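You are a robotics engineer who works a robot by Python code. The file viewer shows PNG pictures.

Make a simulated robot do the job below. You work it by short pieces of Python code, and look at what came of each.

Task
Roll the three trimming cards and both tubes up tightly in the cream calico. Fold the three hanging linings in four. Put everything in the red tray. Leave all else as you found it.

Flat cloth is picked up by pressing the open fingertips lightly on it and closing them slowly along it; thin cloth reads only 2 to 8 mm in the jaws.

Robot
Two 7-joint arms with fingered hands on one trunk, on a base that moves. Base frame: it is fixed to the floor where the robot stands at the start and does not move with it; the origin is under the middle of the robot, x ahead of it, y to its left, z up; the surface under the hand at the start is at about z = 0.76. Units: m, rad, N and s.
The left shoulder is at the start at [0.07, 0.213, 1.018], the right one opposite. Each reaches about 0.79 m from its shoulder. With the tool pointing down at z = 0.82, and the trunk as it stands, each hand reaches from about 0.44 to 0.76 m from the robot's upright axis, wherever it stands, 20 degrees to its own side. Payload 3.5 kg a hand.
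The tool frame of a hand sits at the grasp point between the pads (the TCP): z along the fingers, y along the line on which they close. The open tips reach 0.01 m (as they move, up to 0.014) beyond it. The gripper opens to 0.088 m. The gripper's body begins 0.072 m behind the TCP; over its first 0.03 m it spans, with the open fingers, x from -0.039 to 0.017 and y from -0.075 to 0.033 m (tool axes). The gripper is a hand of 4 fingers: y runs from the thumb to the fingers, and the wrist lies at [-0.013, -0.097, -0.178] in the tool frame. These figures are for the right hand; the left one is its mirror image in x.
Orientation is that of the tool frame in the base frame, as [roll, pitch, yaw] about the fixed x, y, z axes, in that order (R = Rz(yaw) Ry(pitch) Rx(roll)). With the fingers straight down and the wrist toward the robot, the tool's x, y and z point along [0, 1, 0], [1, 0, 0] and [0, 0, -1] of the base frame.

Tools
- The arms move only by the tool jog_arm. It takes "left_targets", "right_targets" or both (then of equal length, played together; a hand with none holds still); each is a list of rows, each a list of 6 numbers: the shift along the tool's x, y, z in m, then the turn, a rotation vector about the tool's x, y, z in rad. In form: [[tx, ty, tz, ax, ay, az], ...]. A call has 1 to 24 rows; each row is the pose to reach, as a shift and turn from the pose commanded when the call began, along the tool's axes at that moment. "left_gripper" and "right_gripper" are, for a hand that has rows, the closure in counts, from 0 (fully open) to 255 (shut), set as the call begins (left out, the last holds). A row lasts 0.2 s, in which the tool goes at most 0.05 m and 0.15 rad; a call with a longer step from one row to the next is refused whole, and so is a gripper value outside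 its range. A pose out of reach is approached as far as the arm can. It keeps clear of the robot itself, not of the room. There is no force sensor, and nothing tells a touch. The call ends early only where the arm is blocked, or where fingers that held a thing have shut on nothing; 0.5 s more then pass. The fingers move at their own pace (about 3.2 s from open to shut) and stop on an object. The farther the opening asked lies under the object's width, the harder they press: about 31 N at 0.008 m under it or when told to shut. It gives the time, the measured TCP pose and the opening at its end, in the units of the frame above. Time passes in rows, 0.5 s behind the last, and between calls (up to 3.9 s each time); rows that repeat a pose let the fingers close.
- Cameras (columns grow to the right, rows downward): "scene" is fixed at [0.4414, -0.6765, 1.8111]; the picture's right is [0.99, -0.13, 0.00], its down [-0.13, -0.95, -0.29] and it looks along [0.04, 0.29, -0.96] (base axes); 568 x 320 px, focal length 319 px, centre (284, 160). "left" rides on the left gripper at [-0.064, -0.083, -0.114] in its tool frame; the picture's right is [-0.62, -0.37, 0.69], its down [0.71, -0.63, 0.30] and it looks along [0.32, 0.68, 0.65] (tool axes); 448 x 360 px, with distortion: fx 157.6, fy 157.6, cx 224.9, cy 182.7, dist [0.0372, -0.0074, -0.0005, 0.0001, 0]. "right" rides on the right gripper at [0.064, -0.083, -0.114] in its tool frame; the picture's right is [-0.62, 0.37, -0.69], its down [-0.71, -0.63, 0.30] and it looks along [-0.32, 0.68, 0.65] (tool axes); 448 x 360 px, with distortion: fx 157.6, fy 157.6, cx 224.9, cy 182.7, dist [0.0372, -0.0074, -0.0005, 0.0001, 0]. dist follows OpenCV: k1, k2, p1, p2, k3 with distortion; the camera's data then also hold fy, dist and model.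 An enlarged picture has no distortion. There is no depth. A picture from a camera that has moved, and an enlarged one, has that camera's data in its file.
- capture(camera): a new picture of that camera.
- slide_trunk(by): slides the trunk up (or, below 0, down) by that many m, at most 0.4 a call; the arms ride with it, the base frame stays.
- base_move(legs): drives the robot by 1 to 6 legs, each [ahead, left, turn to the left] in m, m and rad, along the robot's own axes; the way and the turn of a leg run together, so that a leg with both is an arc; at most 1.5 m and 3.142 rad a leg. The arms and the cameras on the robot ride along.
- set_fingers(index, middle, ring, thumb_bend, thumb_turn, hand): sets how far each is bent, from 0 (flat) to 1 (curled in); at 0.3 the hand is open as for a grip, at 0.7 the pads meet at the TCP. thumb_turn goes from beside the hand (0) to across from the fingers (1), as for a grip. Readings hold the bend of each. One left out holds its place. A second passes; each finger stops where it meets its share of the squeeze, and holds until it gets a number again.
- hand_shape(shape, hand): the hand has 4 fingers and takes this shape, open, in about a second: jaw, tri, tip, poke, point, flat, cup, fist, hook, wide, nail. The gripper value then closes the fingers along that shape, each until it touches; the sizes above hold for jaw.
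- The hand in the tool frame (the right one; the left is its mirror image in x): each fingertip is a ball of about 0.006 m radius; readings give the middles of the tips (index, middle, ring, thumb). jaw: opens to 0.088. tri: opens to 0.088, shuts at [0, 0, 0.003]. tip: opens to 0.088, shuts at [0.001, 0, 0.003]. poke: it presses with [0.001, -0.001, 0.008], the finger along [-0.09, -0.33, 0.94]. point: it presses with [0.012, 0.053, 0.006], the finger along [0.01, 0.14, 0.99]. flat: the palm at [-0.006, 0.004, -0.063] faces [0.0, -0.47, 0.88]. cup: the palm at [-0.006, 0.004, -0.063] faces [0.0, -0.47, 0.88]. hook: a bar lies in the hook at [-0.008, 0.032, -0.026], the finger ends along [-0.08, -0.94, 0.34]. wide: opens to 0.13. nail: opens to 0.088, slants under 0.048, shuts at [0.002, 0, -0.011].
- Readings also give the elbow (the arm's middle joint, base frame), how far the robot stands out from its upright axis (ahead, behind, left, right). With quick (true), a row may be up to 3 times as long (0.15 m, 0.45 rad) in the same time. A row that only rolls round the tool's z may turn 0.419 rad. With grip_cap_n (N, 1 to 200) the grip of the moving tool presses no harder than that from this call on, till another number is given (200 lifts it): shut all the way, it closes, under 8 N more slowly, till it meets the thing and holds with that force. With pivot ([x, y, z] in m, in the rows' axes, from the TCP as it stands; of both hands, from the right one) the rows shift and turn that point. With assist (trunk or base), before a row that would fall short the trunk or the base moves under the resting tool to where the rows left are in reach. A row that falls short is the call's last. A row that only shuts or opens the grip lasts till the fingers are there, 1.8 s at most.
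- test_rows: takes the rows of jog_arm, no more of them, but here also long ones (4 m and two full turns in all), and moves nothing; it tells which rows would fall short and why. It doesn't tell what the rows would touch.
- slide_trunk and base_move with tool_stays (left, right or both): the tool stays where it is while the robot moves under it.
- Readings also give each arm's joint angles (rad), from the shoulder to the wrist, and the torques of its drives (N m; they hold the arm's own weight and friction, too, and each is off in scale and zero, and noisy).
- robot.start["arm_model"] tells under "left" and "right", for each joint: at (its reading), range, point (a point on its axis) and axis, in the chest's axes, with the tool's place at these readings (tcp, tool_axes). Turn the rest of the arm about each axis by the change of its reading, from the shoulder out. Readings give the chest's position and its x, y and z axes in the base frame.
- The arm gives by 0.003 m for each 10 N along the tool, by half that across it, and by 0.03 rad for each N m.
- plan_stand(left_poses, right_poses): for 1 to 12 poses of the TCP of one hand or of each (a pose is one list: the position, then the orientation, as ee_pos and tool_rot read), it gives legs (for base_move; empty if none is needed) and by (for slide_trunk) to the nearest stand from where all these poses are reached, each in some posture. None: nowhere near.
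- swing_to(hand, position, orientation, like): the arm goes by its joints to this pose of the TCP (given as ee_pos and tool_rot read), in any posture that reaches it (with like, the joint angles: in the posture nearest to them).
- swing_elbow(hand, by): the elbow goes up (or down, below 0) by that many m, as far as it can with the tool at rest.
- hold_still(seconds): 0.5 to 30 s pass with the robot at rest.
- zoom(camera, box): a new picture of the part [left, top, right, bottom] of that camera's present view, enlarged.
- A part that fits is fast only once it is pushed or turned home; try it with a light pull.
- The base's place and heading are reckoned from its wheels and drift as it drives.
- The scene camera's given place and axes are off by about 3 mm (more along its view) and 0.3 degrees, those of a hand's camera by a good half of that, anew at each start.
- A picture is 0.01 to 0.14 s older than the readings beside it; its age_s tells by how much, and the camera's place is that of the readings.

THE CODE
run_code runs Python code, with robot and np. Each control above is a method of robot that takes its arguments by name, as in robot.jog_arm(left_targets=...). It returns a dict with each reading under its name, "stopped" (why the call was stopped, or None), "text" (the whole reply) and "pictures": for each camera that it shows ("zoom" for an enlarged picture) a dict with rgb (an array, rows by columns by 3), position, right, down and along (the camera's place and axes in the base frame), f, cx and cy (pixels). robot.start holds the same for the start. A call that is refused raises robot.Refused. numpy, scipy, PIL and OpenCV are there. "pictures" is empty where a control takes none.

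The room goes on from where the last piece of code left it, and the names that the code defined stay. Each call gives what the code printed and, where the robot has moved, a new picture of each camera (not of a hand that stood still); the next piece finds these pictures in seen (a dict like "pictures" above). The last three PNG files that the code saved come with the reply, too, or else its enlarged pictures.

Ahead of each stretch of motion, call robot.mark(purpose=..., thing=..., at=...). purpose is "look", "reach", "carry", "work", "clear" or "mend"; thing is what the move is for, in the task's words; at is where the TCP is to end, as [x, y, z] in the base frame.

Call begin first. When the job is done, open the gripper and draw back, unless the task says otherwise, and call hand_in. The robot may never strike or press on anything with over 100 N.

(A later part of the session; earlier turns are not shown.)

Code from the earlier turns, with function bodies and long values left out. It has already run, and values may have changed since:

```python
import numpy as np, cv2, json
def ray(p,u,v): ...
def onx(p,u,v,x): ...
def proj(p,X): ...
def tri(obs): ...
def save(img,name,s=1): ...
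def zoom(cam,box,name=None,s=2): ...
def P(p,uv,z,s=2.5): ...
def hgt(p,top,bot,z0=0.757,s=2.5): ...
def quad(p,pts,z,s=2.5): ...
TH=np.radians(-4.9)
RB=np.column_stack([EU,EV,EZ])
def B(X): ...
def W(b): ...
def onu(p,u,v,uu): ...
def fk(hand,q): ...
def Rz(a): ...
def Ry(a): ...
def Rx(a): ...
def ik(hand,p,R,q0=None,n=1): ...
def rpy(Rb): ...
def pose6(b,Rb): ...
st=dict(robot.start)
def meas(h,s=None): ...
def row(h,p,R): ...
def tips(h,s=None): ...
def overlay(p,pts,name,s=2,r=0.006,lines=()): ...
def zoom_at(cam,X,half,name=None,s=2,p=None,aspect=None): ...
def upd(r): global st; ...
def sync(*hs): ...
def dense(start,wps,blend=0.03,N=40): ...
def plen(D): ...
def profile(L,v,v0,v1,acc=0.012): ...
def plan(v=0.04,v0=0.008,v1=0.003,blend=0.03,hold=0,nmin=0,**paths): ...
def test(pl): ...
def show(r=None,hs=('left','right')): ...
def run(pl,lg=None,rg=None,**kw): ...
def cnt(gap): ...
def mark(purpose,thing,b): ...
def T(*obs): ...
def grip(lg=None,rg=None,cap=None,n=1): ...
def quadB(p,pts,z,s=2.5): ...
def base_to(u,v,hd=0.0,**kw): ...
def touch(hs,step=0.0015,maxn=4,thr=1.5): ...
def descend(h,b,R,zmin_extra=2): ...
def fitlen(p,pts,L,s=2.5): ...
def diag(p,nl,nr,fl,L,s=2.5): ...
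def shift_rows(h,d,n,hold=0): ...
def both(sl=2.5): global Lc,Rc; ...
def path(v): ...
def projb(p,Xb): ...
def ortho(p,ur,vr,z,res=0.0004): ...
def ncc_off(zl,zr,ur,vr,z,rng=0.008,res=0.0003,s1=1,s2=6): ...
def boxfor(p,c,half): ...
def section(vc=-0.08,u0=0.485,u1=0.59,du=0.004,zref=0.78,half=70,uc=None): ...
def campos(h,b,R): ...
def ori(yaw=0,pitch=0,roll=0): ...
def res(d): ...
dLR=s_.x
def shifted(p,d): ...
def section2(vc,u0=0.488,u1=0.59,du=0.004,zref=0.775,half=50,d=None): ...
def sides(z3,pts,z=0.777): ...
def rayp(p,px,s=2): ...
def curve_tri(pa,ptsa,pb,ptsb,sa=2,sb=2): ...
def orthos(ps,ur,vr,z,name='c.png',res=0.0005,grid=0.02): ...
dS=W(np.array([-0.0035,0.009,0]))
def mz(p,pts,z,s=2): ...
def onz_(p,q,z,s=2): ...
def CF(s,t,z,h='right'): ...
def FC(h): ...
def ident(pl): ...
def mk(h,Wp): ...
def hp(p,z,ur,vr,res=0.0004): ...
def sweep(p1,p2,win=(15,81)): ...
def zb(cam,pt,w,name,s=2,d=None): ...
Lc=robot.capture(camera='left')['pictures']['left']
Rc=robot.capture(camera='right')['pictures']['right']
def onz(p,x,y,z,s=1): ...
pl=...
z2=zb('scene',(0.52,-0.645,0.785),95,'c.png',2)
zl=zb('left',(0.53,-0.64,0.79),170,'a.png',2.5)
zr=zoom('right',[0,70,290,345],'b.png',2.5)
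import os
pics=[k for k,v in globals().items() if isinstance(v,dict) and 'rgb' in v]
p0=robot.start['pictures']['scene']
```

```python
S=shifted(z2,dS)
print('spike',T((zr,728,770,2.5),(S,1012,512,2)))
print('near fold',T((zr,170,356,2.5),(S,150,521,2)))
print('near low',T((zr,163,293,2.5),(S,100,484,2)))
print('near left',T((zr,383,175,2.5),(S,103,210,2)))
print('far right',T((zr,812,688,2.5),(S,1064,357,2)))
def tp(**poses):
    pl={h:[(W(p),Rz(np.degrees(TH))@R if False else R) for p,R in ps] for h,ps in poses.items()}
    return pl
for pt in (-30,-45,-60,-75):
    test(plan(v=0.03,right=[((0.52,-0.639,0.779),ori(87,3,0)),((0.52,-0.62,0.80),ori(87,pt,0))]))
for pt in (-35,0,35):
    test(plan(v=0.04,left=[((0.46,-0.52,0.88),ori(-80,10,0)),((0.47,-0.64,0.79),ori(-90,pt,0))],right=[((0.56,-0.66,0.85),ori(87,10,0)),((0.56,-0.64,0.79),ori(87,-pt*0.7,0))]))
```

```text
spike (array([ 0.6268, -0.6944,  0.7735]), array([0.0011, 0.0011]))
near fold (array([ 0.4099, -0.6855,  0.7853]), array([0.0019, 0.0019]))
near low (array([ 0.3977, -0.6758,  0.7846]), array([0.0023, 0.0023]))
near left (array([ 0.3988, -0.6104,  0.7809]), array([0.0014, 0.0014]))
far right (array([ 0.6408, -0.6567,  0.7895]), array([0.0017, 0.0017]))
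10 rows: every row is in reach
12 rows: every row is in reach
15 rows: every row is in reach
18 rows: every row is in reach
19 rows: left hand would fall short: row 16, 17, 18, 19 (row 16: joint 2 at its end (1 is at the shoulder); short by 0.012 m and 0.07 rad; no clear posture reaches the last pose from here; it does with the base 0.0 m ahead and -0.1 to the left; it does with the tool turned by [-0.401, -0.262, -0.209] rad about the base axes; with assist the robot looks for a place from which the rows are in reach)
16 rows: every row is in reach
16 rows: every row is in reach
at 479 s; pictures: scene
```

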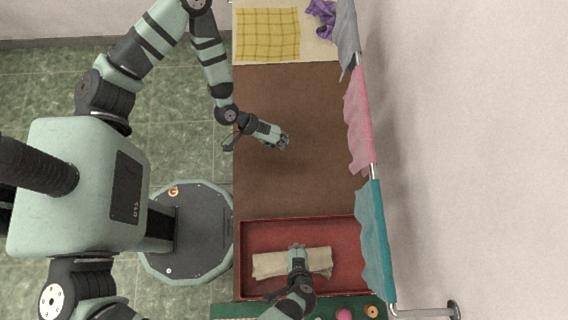

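```python
mark('mend','calico roll: take hold to tighten it',(0.52,-0.639,0.775))
pl=plan(v=0.035,v0=0.008,v1=0.003,nmin=12,right=[((0.52,-0.639,0.825),ori(87,0,0),0.008),((0.52,-0.639,0.803),ori(87,0,0))],left=[((0.42,-0.50,0.885),ori(-70,15,0))])
r=test(pl)
if 'every row' in r['text']:
    run(pl,rg=0,lg=cnt(0.034))
    print(B(tips('right')))
    both()
    zl=zb('left',(0.52,-0.64,0.78),190,'a.png',2.5)
    zr=zoom('right',[0,70,290,345],'b.png',2.5)
    z2=zb('scene',(0.52,-0.645,0.785),95,'c.png',2)
```

```text
12 rows: every row is in reach
right B [ 0.5207 -0.6394  0.8033] err mm [ 0.7 -0.4  0.3] rot [ 0. -0.  0.] gap 0.0831 q [ 1.81  0.61  0.55  1.54  0.08 -0.52 -1.93]
left B [ 0.4201 -0.4994  0.8843] err mm [ 0.1  0.6 -0.7] rot [0.2 0.3 0.3] gap 0.0326 q [ 2.02  0.27  0.5   2.16 -0.32  0.34 -1.37]
t 482.4 chest [-0.0032, -0.4703, 1.1647] stopped None
[[ 0.5185 -0.5901  0.801 ]
 [ 0.5326 -0.5904  0.8008]
 [ 0.5462 -0.5909  0.8026]
 [ 0.5184 -0.6897  0.8023]]
at 482 s; pictures: scene, right, left, a.png, b.png, c.png
```

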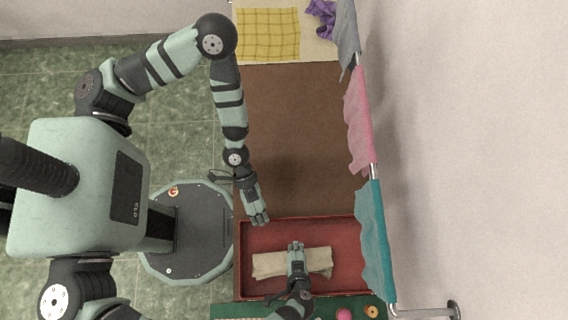

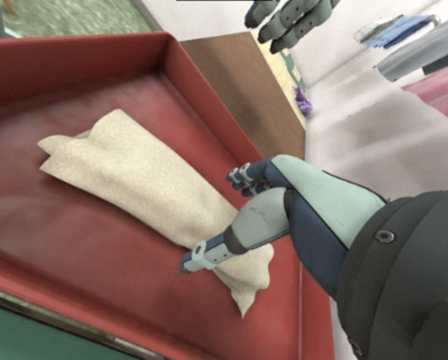

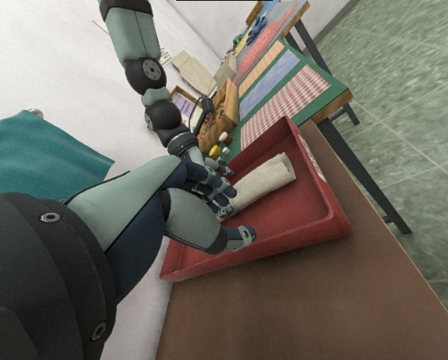

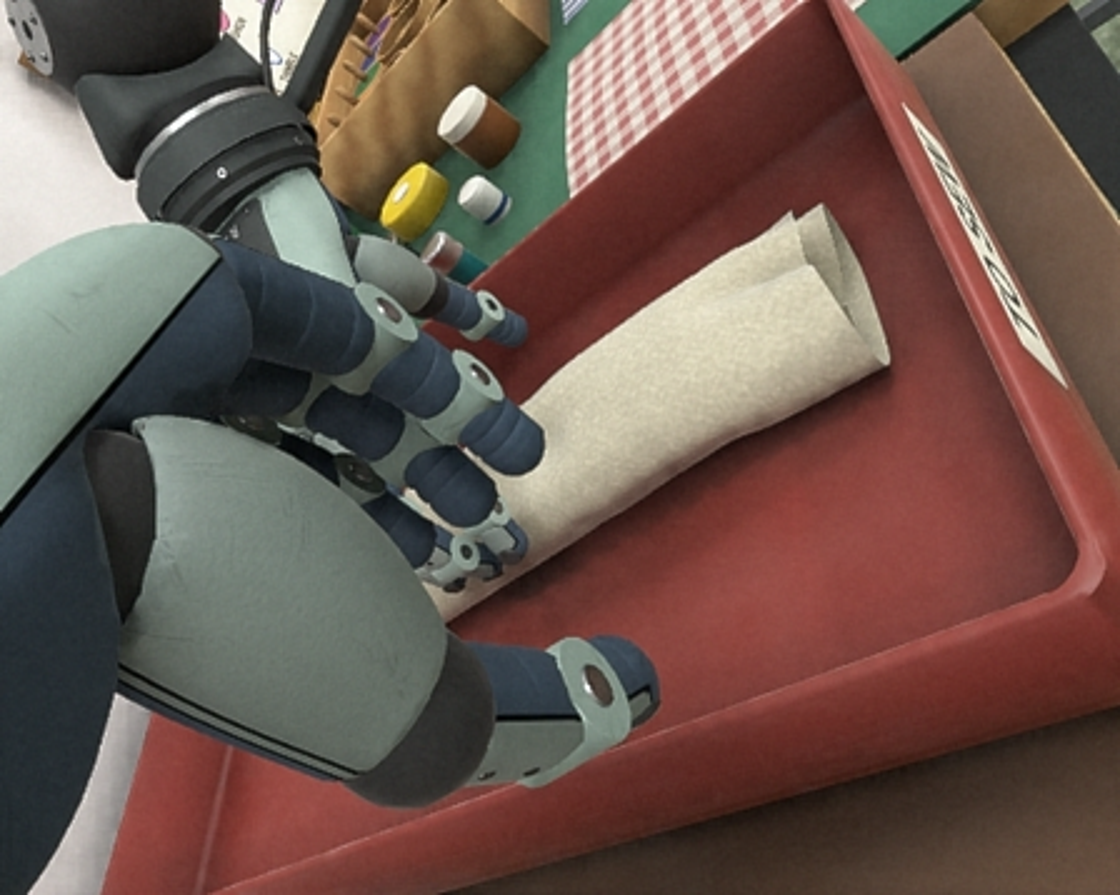

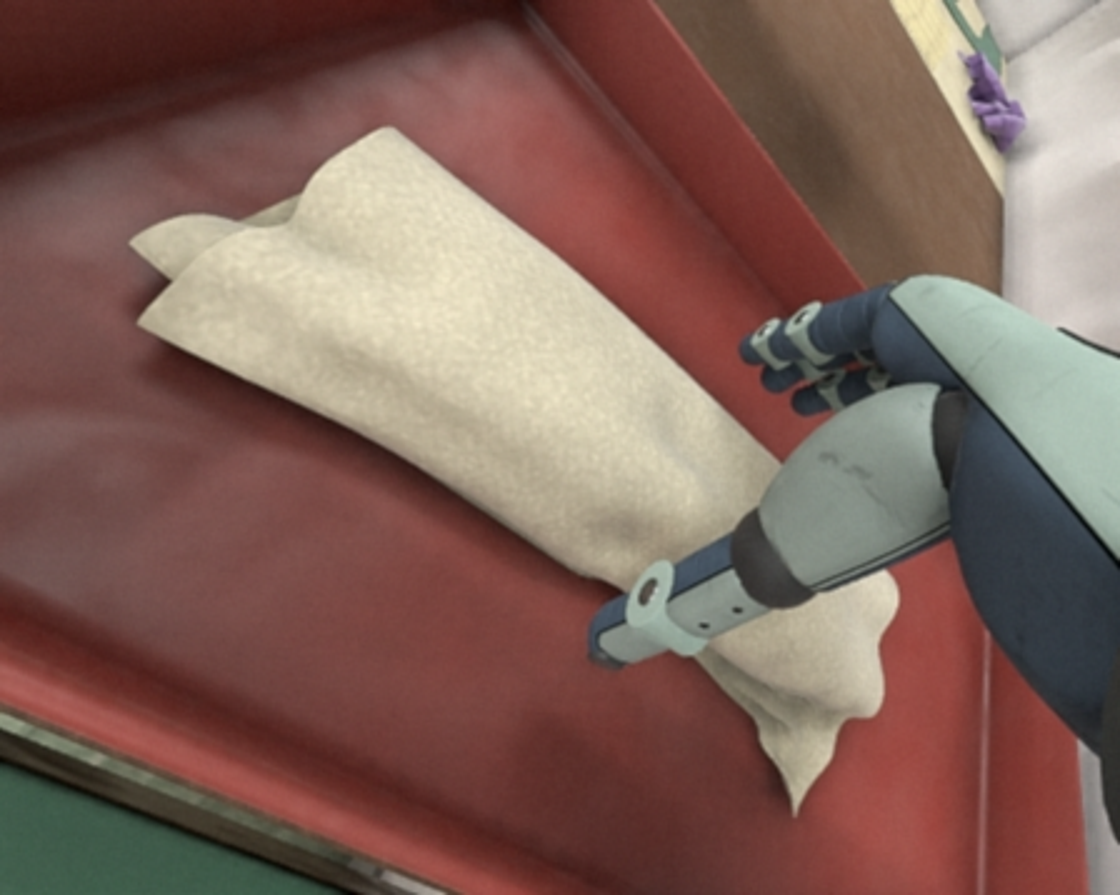

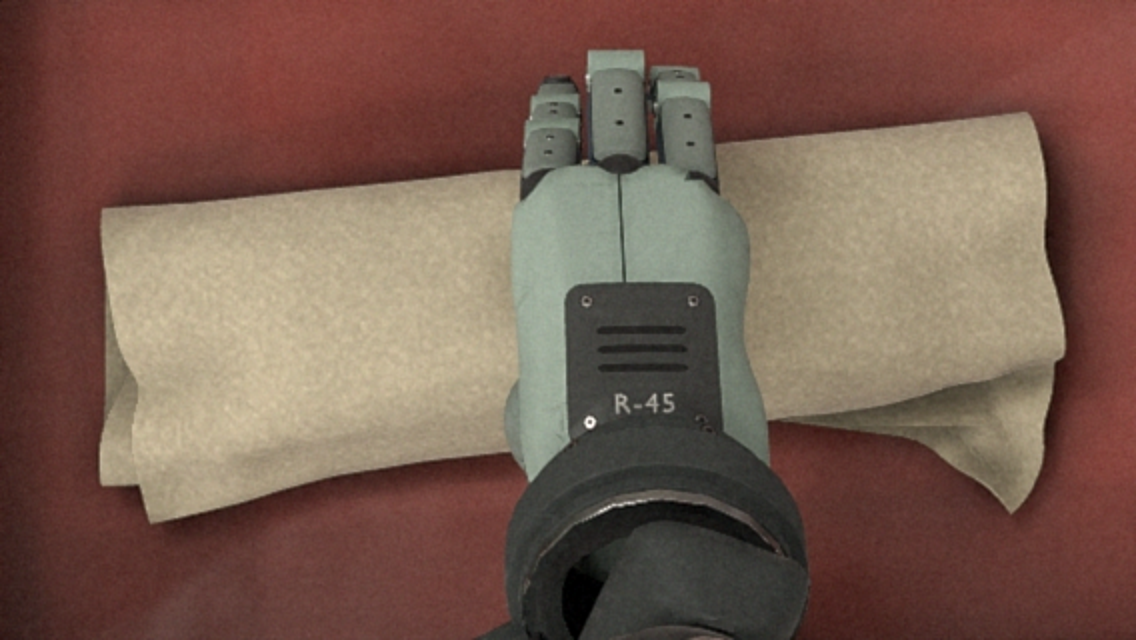

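```python
zl1=zb('left',(0.402,-0.645,0.78),75,'a.png',2.5)
zl2=zoom('left',[185,60,335,180],'b.png',2.5)
zs3=zoom('scene',[225,255,405,320],'c.png',2)
L_=shifted(zl,dLR)
for nm,q in dict(brown=(470,112),yellow=(412,195),white=(478,195),teal=(440,250),box=(325,190),box2=(548,45)).items():
    print(nm,[onz(L_,*q,z,2.5) for z in (0.76,0.80,0.84)])
print('leg foot',onz(shifted(Lc,dLR),405,232,0.0))
```

```text
brown [array([ 0.628, -1.022,  0.76 ]), array([ 0.573, -0.912,  0.8  ]), array([ 0.517, -0.803,  0.84 ])]
yellow [array([ 0.693, -0.986,  0.76 ]), array([ 0.625, -0.883,  0.8  ]), array([ 0.558, -0.78 ,  0.84 ])]
white [array([ 0.612, -0.906,  0.76 ]), array([ 0.559, -0.818,  0.8  ]), array([ 0.506, -0.729,  0.84 ])]
teal [array([ 0.648, -0.884,  0.76 ]), array([ 0.588, -0.8  ,  0.8  ]), array([ 0.529, -0.715,  0.84 ])]
box [array([ 0.857, -1.157,  0.76 ]), array([ 0.759, -1.023,  0.8  ]), array([ 0.662, -0.888,  0.84 ])]
box2 [array([ 0.547, -1.005,  0.76 ]), array([ 0.506, -0.899,  0.8  ]), array([ 0.465, -0.792,  0.84 ])]
leg foot [ 0.325 -0.746  0.   ]
at 482 s; pictures: a.png, b.png, c.png
```

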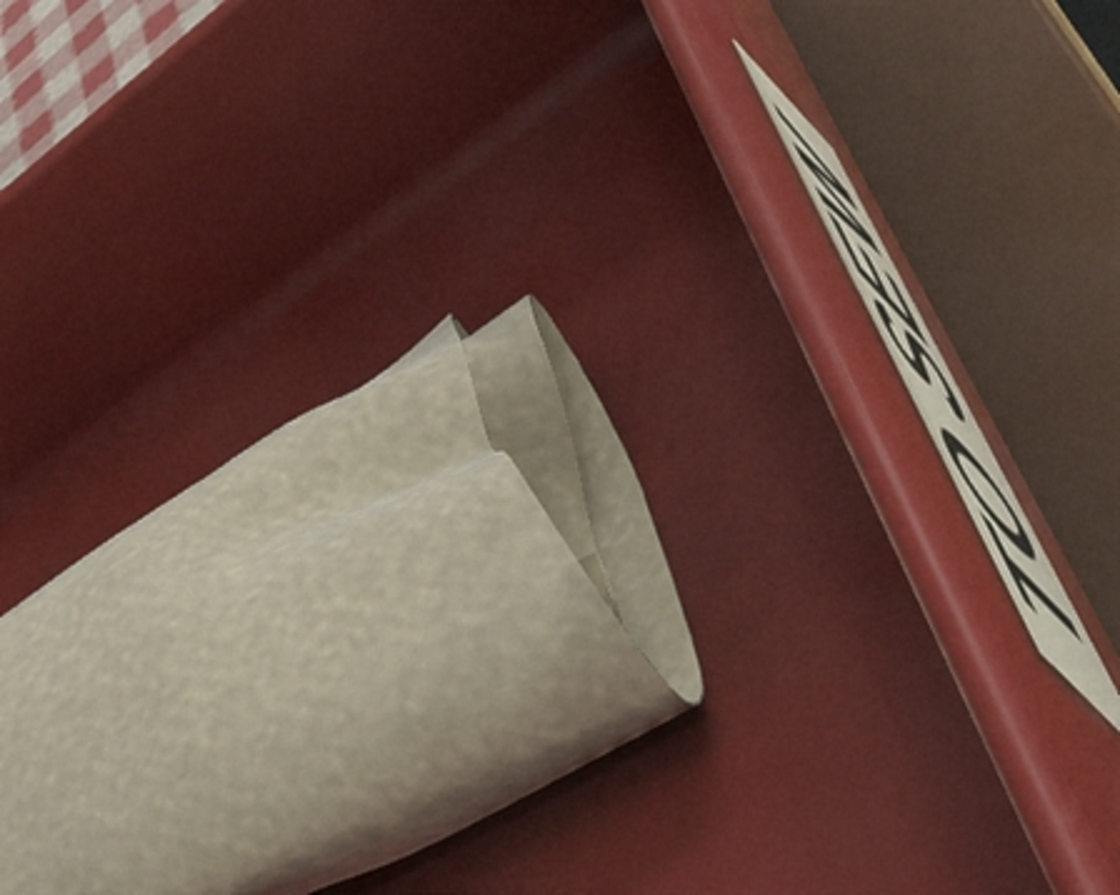

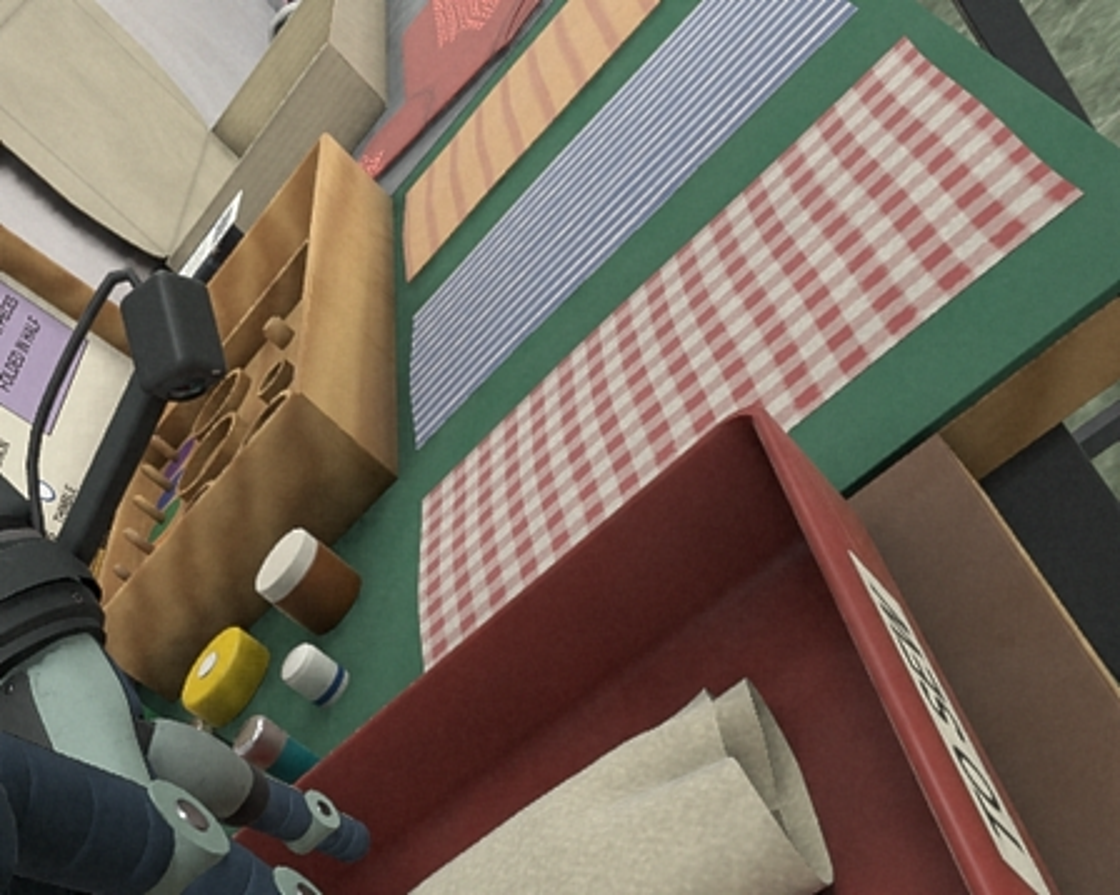

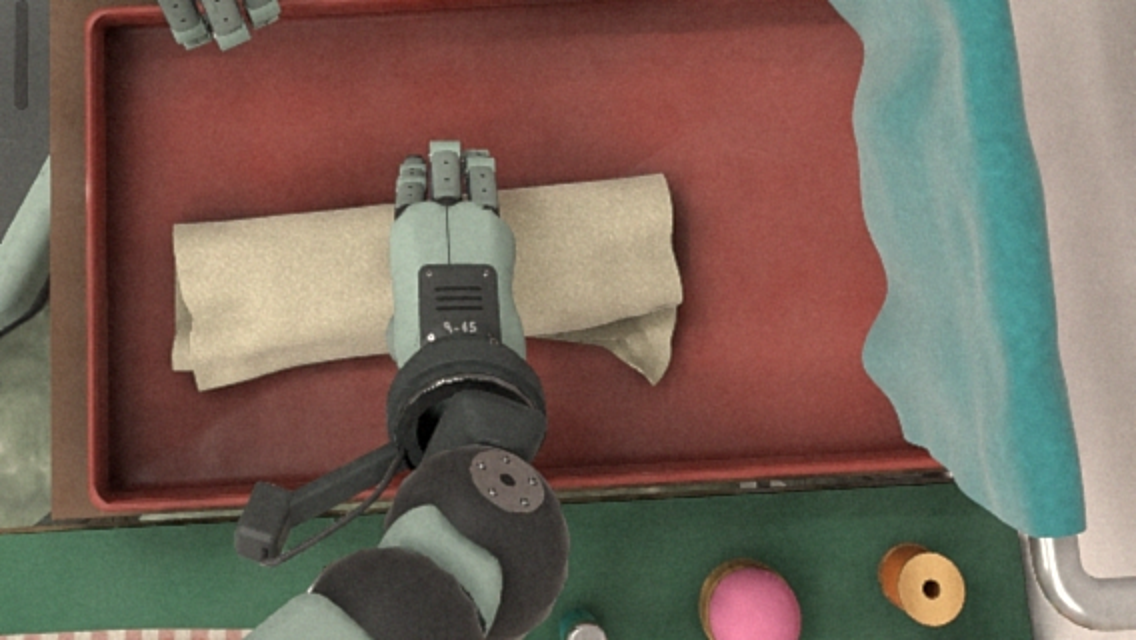

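```python
run(plan(v=0.012,v0=0.006,v1=0.002,right=[((0.52,-0.639,0.7765),ori(87,0,0))]))
touch(['right'],step=0.0015,maxn=5)
print(B(tips('right')))
```

```text
right B [ 0.5205 -0.6395  0.7764] err mm [ 0.5 -0.5 -0.1] rot [-0.1  0.1  0. ] gap 0.0831 q [ 1.73  0.59  0.55  1.48  0.04 -0.51 -1.94]
t 483.5 chest [-0.0031, -0.4702, 1.1647] stopped None
right z 0.775 lag 0.1 dtau [-0.4 -0.1  0.  -0.4 -0.  -0.   0. ] [[0.0048, 0.0491, 0.0023], [-0.0093, 0.0495, 0.0025], [-0.0229, 0.0497, 0.0007], [-0.0003, -0.0504, 0.001]]
right z 0.7731 lag -0.3 dtau [-0.3 -0.2 -0.1 -0.4 -0.1 -0.  -0. ] [[0.0048, 0.0491, 0.0023], [-0.0093, 0.0495, 0.0025], [-0.0229, 0.0497, 0.0007], [-0.0003, -0.0504, 0.001]]
right z 0.7722 lag 0.3 dtau [-0.6  1.  -0.5 -0.4 -0.1 -0.1 -0.1] [[0.0048, 0.0491, 0.0023], [-0.0093, 0.0495, 0.0025], [-0.0229, 0.0497, 0.0007], [-0.0003, -0.0504, 0.001]]
right z 0.7702 lag -0.2 dtau [-0.2  0.6 -0.2 -0.1  0.  -0.1 -0.1] [[0.0048, 0.0491, 0.0023], [-0.0093, 0.0495, 0.0025], [-0.0229, 0.0497, 0.0007], [-0.0003, -0.0504, 0.001]]
right z 0.77 lag 1.1 dtau [-1.2  0.8 -0.6 -0.3  0.1 -0.  -0.1] [[0.0048, 0.0491, 0.0023], [-0.0093, 0.0495, 0.0025], [-0.0229, 0.0497, 0.0007], [-0.0003, -0.0504, 0.001]]
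[[ 0.5176 -0.5896  0.7677]
 [ 0.5317 -0.59    0.7675]
 [ 0.5453 -0.5905  0.7693]
 [ 0.5176 -0.6893  0.769 ]]
at 486 s; pictures: scene, right
```

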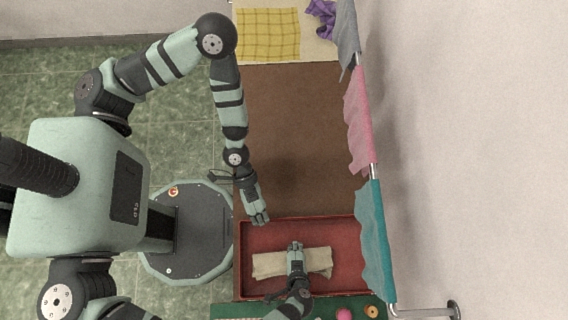

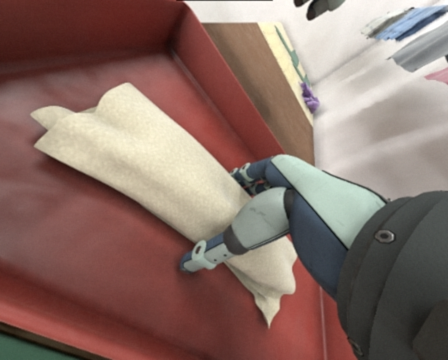

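```python
run({'right':[(W((0.52,-0.639,0.7732)),RB@ori(87,1.5,0))]*8},rg=255,grip_cap_n=7)
print(st['right_fingertips'],st['right_bend'])
def look3(c=(0.52,-0.64,0.78),wl=190,ws=95,rbox=[0,70,290,345]):
    global zl,zr,z2
    both()
    zl=zb('left',c,wl,'a.png',2.5); zr=zoom('right',rbox,'b.png',2.5); z2=zb('scene',c,ws,'c.png',2)
look3()
```

```text
right B [ 0.5198 -0.6391  0.7729] err mm [-0.2 -0.1 -0.3] rot [0.1 0.1 0. ] gap 0.043 q [ 1.71  0.6   0.56  1.47  0.01 -0.52 -1.95]
t 488.2 chest [-0.0031, -0.4703, 1.1647] stopped None
[[0.0051, 0.0251, 0.0043], [-0.0089, 0.025, 0.0034], [-0.0233, 0.0249, -0.0006], [0.0, -0.0318, 0.0025]] [0.53, 0.53, 0.53, 0.48, 1.0]
at 490 s; pictures: scene, right, a.png, b.png, c.png
```

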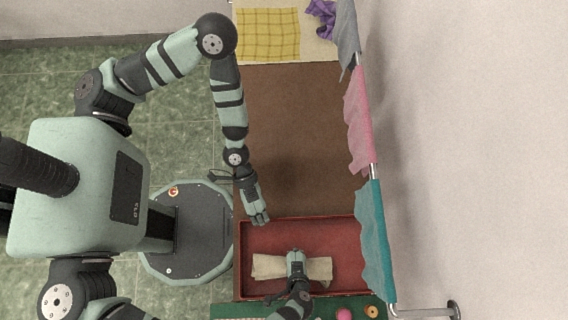

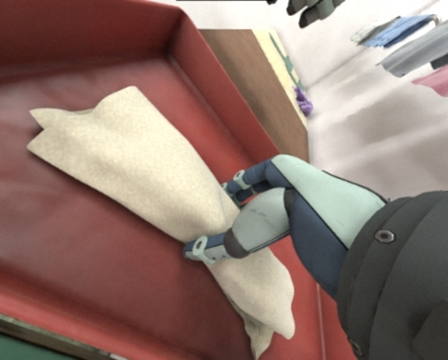

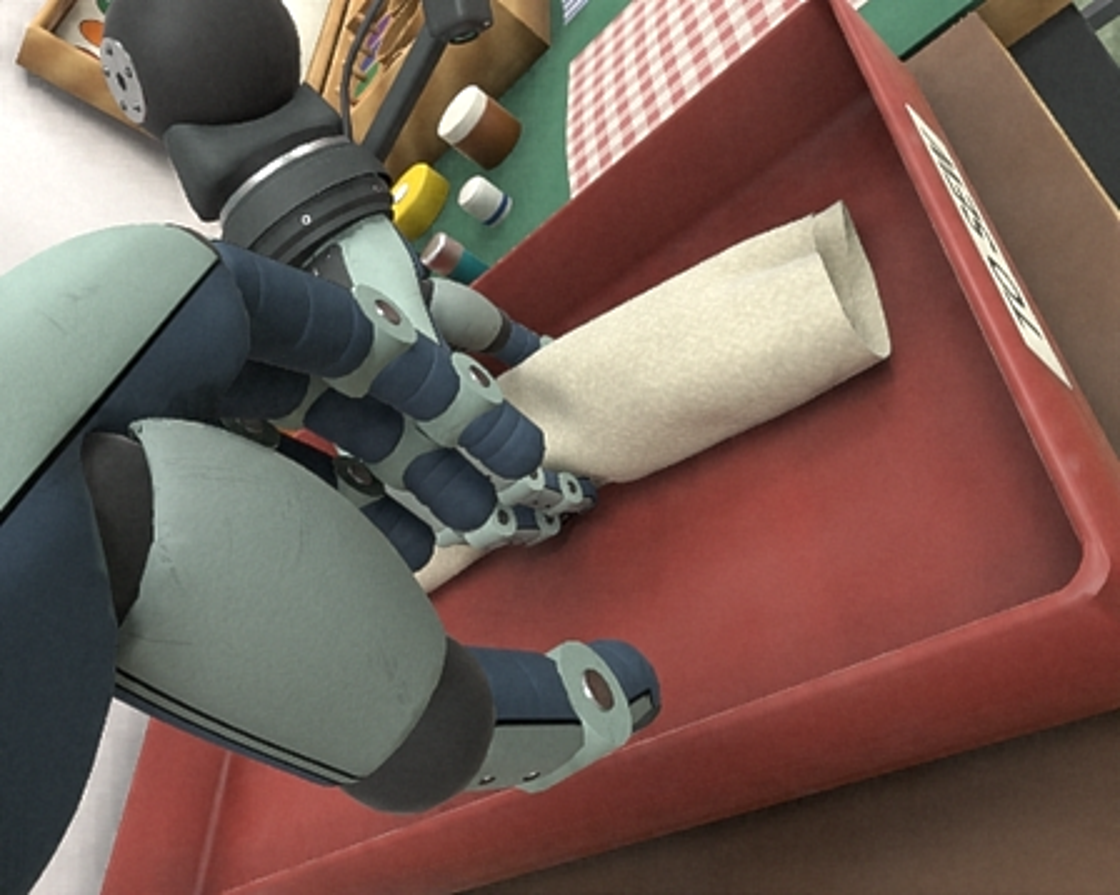

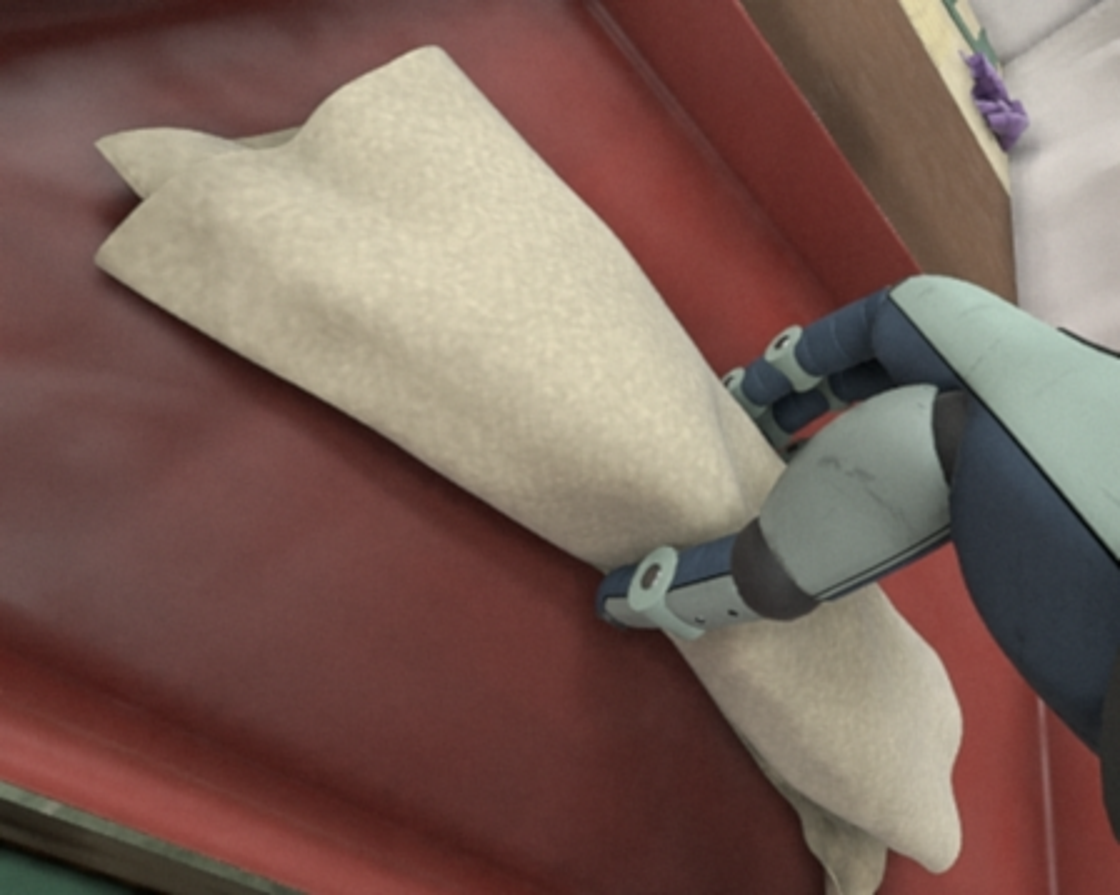

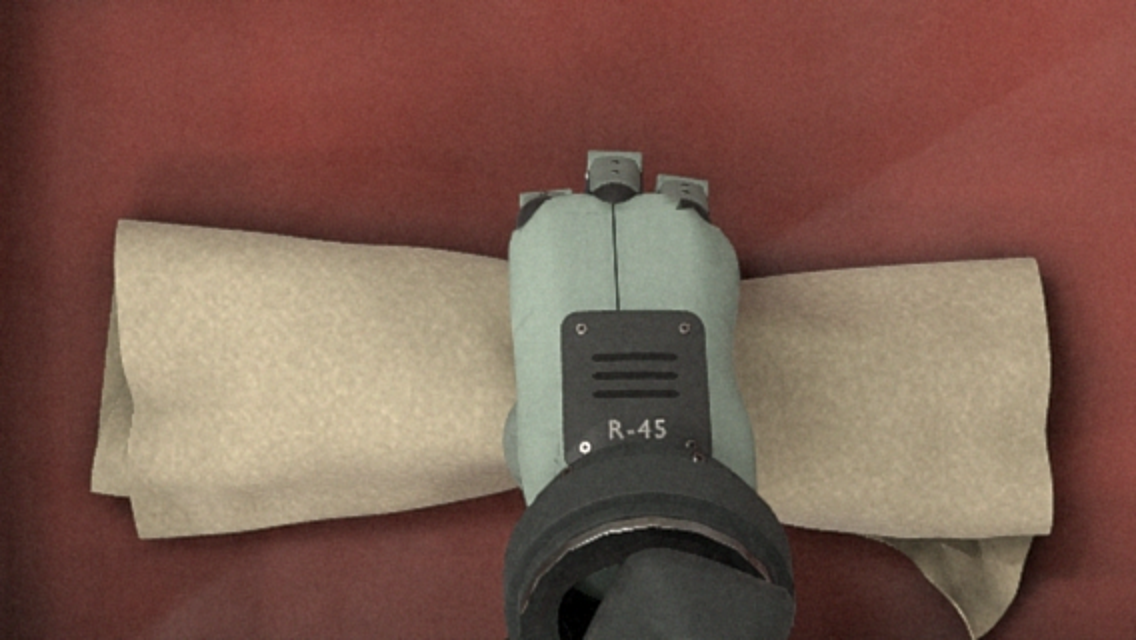

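```python
mark('mend','calico roll: free its outer end',(0.52,-0.655,0.82))
run(plan(v=0.010,v0=0.004,v1=0.003,right=[((0.52,-0.655,0.818),ori(90,-5,0))]))
print(st['right_fingertips'],st['right_bend'])
look3(c=(0.52,-0.66,0.81))
```

```text
right B [ 0.5204 -0.6548  0.8179] err mm [ 0.4  0.2 -0.1] rot [-0.1  0.  -0.1] gap 0.0381 q [ 1.9   0.57  0.48  1.57  0.13 -0.55 -1.94]
t 492.0 chest [-0.0031, -0.4701, 1.1647] stopped None
[[0.0048, 0.0129, 0.0035], [-0.0086, 0.0114, 0.004], [-0.0238, 0.0101, 0.0015], [0.0014, -0.0427, 0.0025]] [0.63, 0.65, 0.66, 0.42, 0.98]
at 494 s; pictures: scene, right, a.png, b.png, c.png
```

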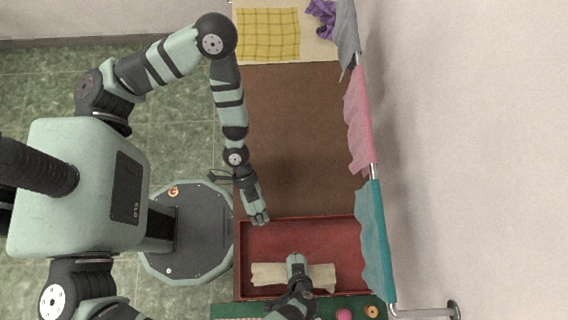

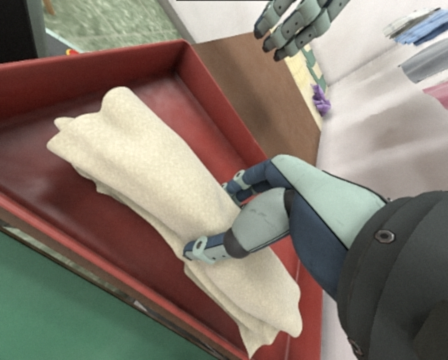

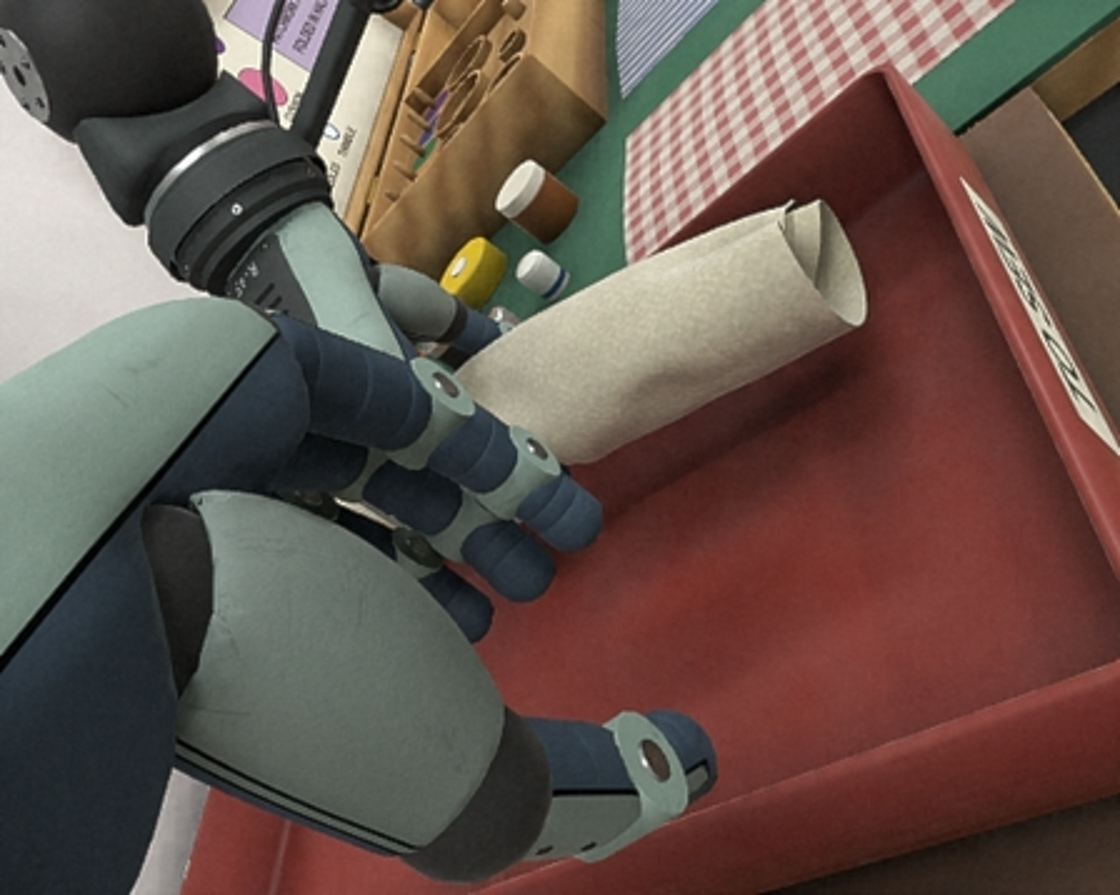

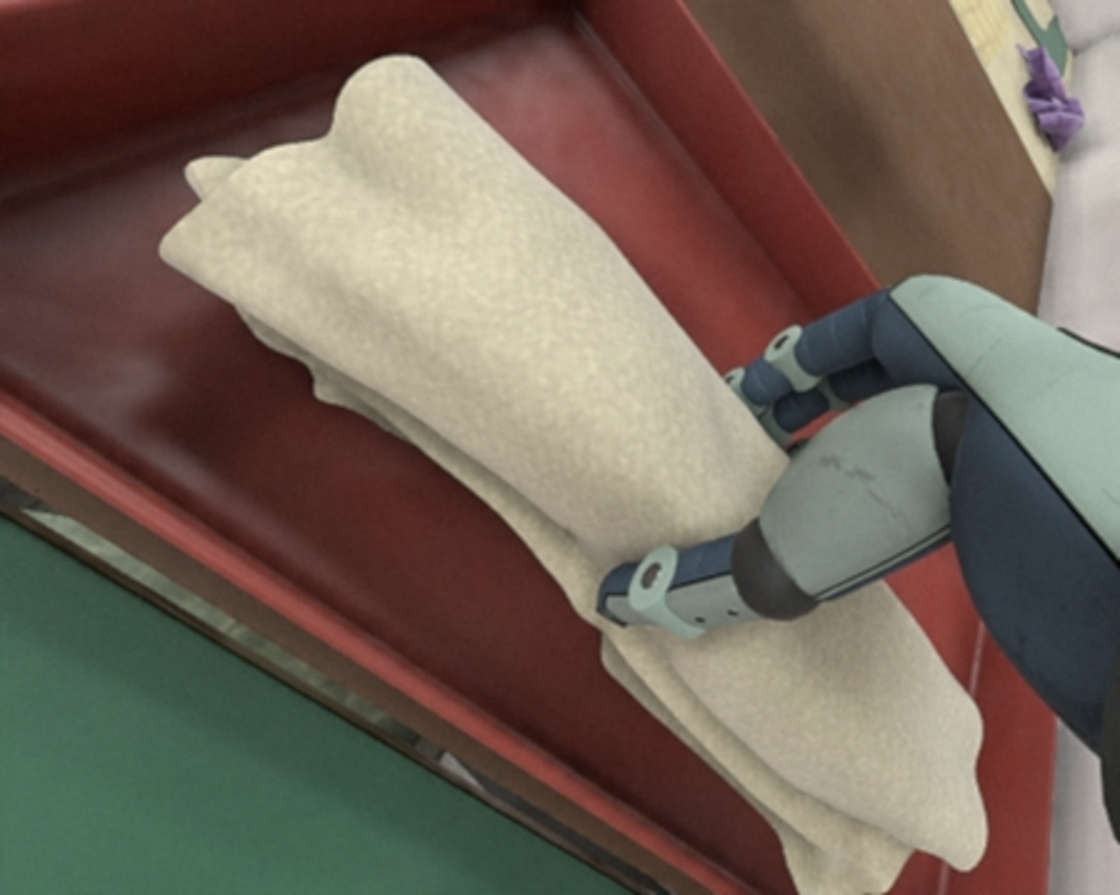

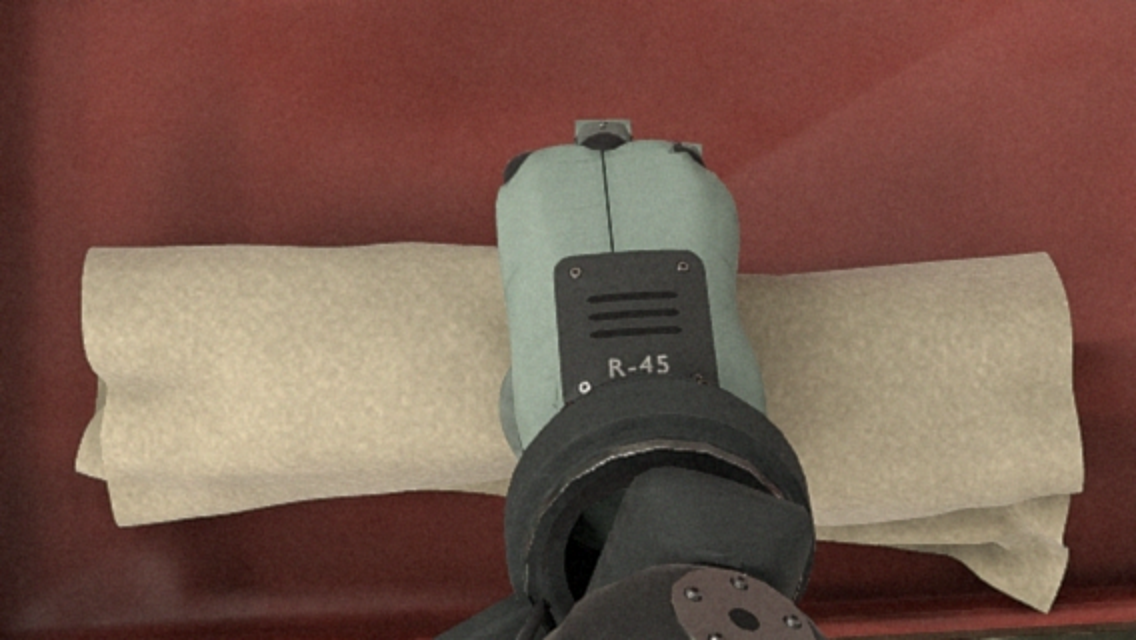

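```python
run(plan(v=0.008,v0=0.004,v1=0.003,blend=0.008,right=[((0.52,-0.652,0.795),ori(90,-14,0)),((0.52,-0.622,0.778),ori(90,-14,0)),((0.52,-0.606,0.7765),ori(90,-6,0))]))
print(st['right_fingertips'],st['right_bend'])
look3(c=(0.52,-0.65,0.78),rbox=[0,85,290,360])
```

```text
right B [ 0.5208 -0.6061  0.7767] err mm [ 0.8 -0.1  0.2] rot [ 0.2 -0.1 -0. ] gap 0.0381 q [ 1.76  0.45  0.56  1.5   0.12 -0.45 -1.89]
t 501.5 chest [-0.0028, -0.4701, 1.1637] stopped None
[[0.0048, 0.0129, 0.0035], [-0.0086, 0.0114, 0.004], [-0.0235, 0.0089, 0.0022], [0.0014, -0.0427, 0.0025]] [0.63, 0.65, 0.66, 0.42, 0.98]
at 504 s; pictures: scene, right, a.png, b.png, c.png
```

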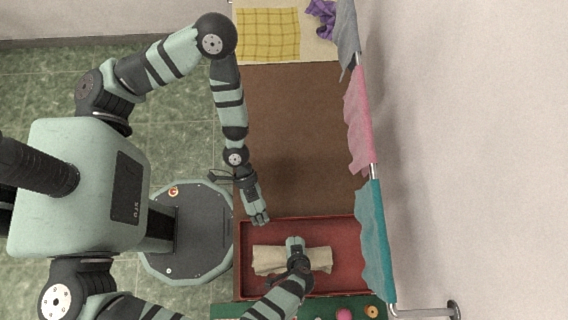

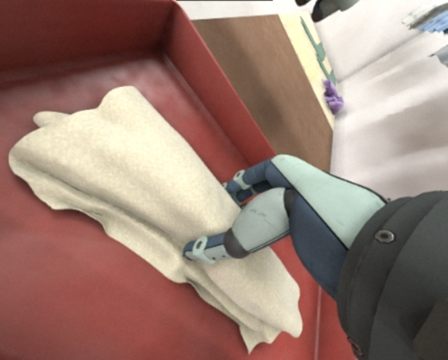

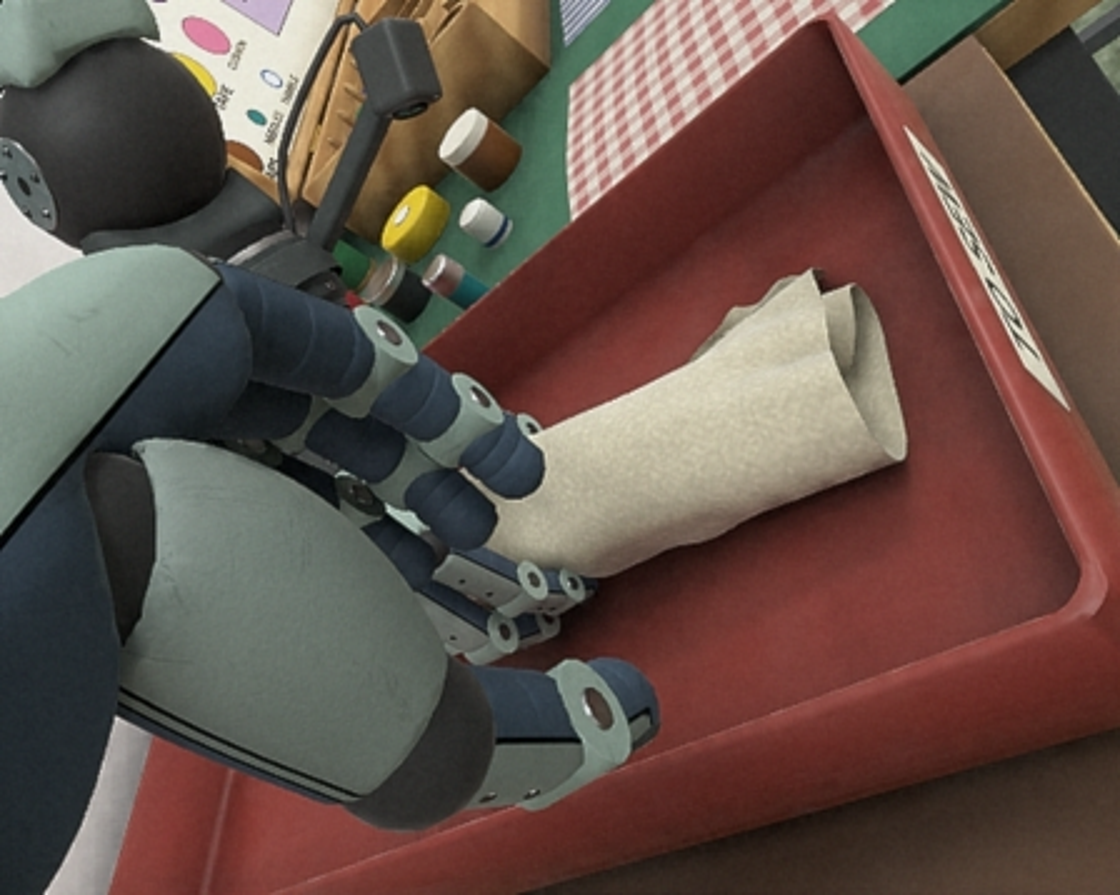

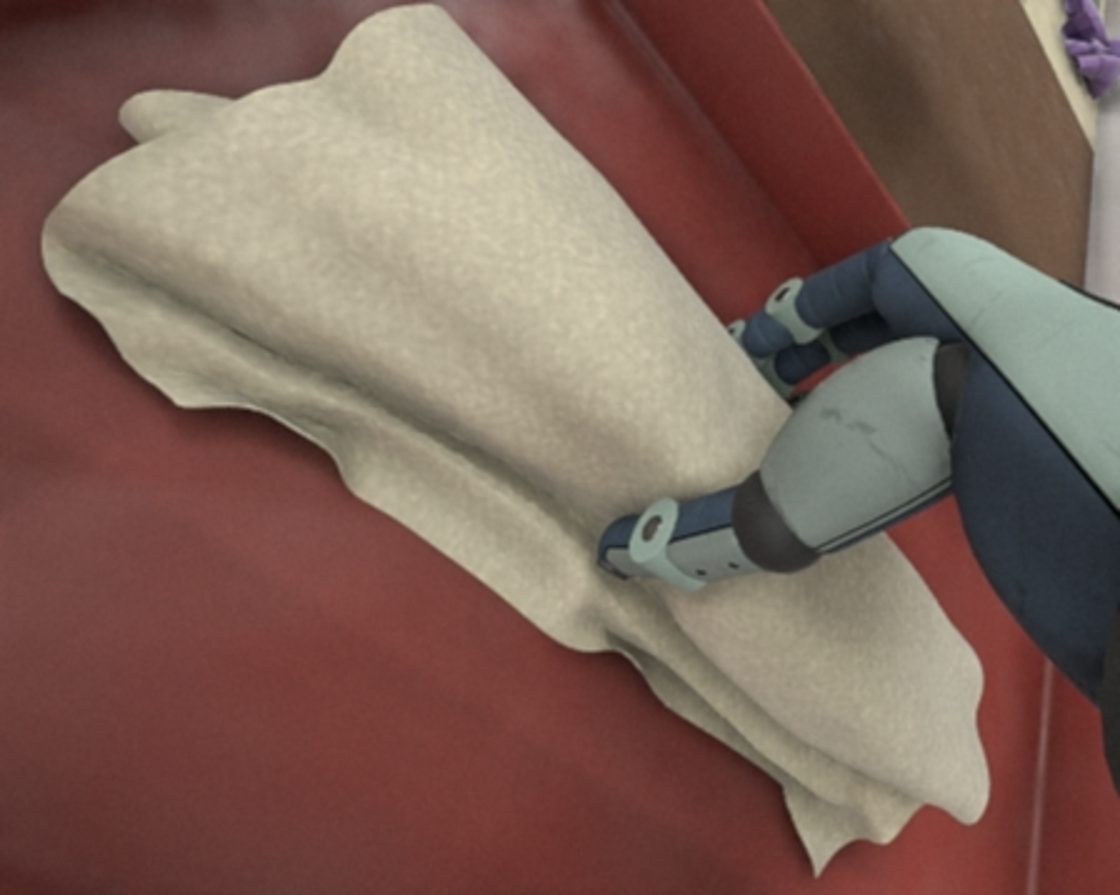

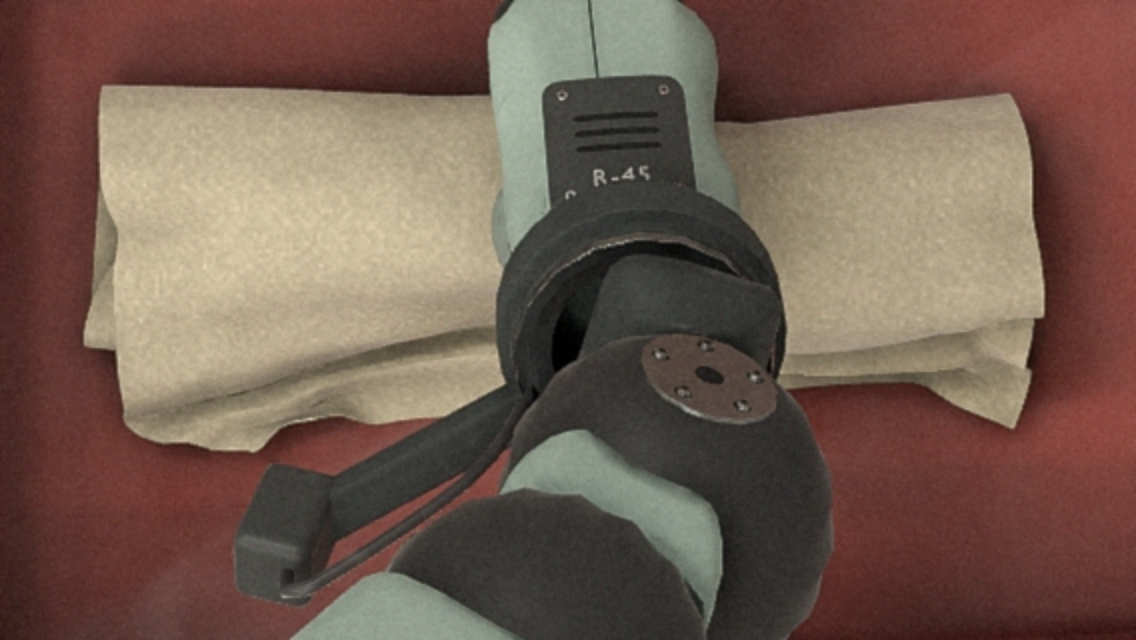

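```python
orthos([shifted(z2,dS),zr],(0.38,0.68),(-0.73,-0.56),0.77,res=0.00035,grid=0.01)
S=shifted(z2,dS)
print('near notch',T((zr,180,405,2.5),(S,253,451,2)))
print('near 2',T((zr,350,485,2.5),(S,380,423,2)))
print('spike',T((zr,818,877,2.5),(S,1015,428,2)))
print(B(tips('right')))
for yl,pl_,rl in ((-90,10,0),(-90,0,0),(-80,10,0)):
    test(plan(v=0.04,left=[((0.45,-0.62,0.86),ori(yl,pl_,rl)),((0.455,-0.675,0.772),ori(yl,pl_,rl))],right=[((0.52,-0.62,0.83),ori(90,0,0)),((0.575,-0.67,0.772),ori(90,0,0))]))
```

```text
near notch (array([ 0.4385, -0.6743,  0.7904]), array([0.0018, 0.0018]))
near 2 (array([ 0.4672, -0.6695,  0.7722]), array([0.0028, 0.0028]))
spike (array([ 0.6342, -0.6794,  0.7664]), array([0.0011, 0.0011]))
[[ 0.516  -0.5936  0.7719]
 [ 0.5294 -0.5952  0.7716]
 [ 0.5443 -0.5975  0.7737]
 [ 0.5194 -0.6489  0.7785]]
10 rows: every row is in reach
10 rows: every row is in reach
10 rows: every row is in reach
at 508 s; pictures: scene, c.png
```

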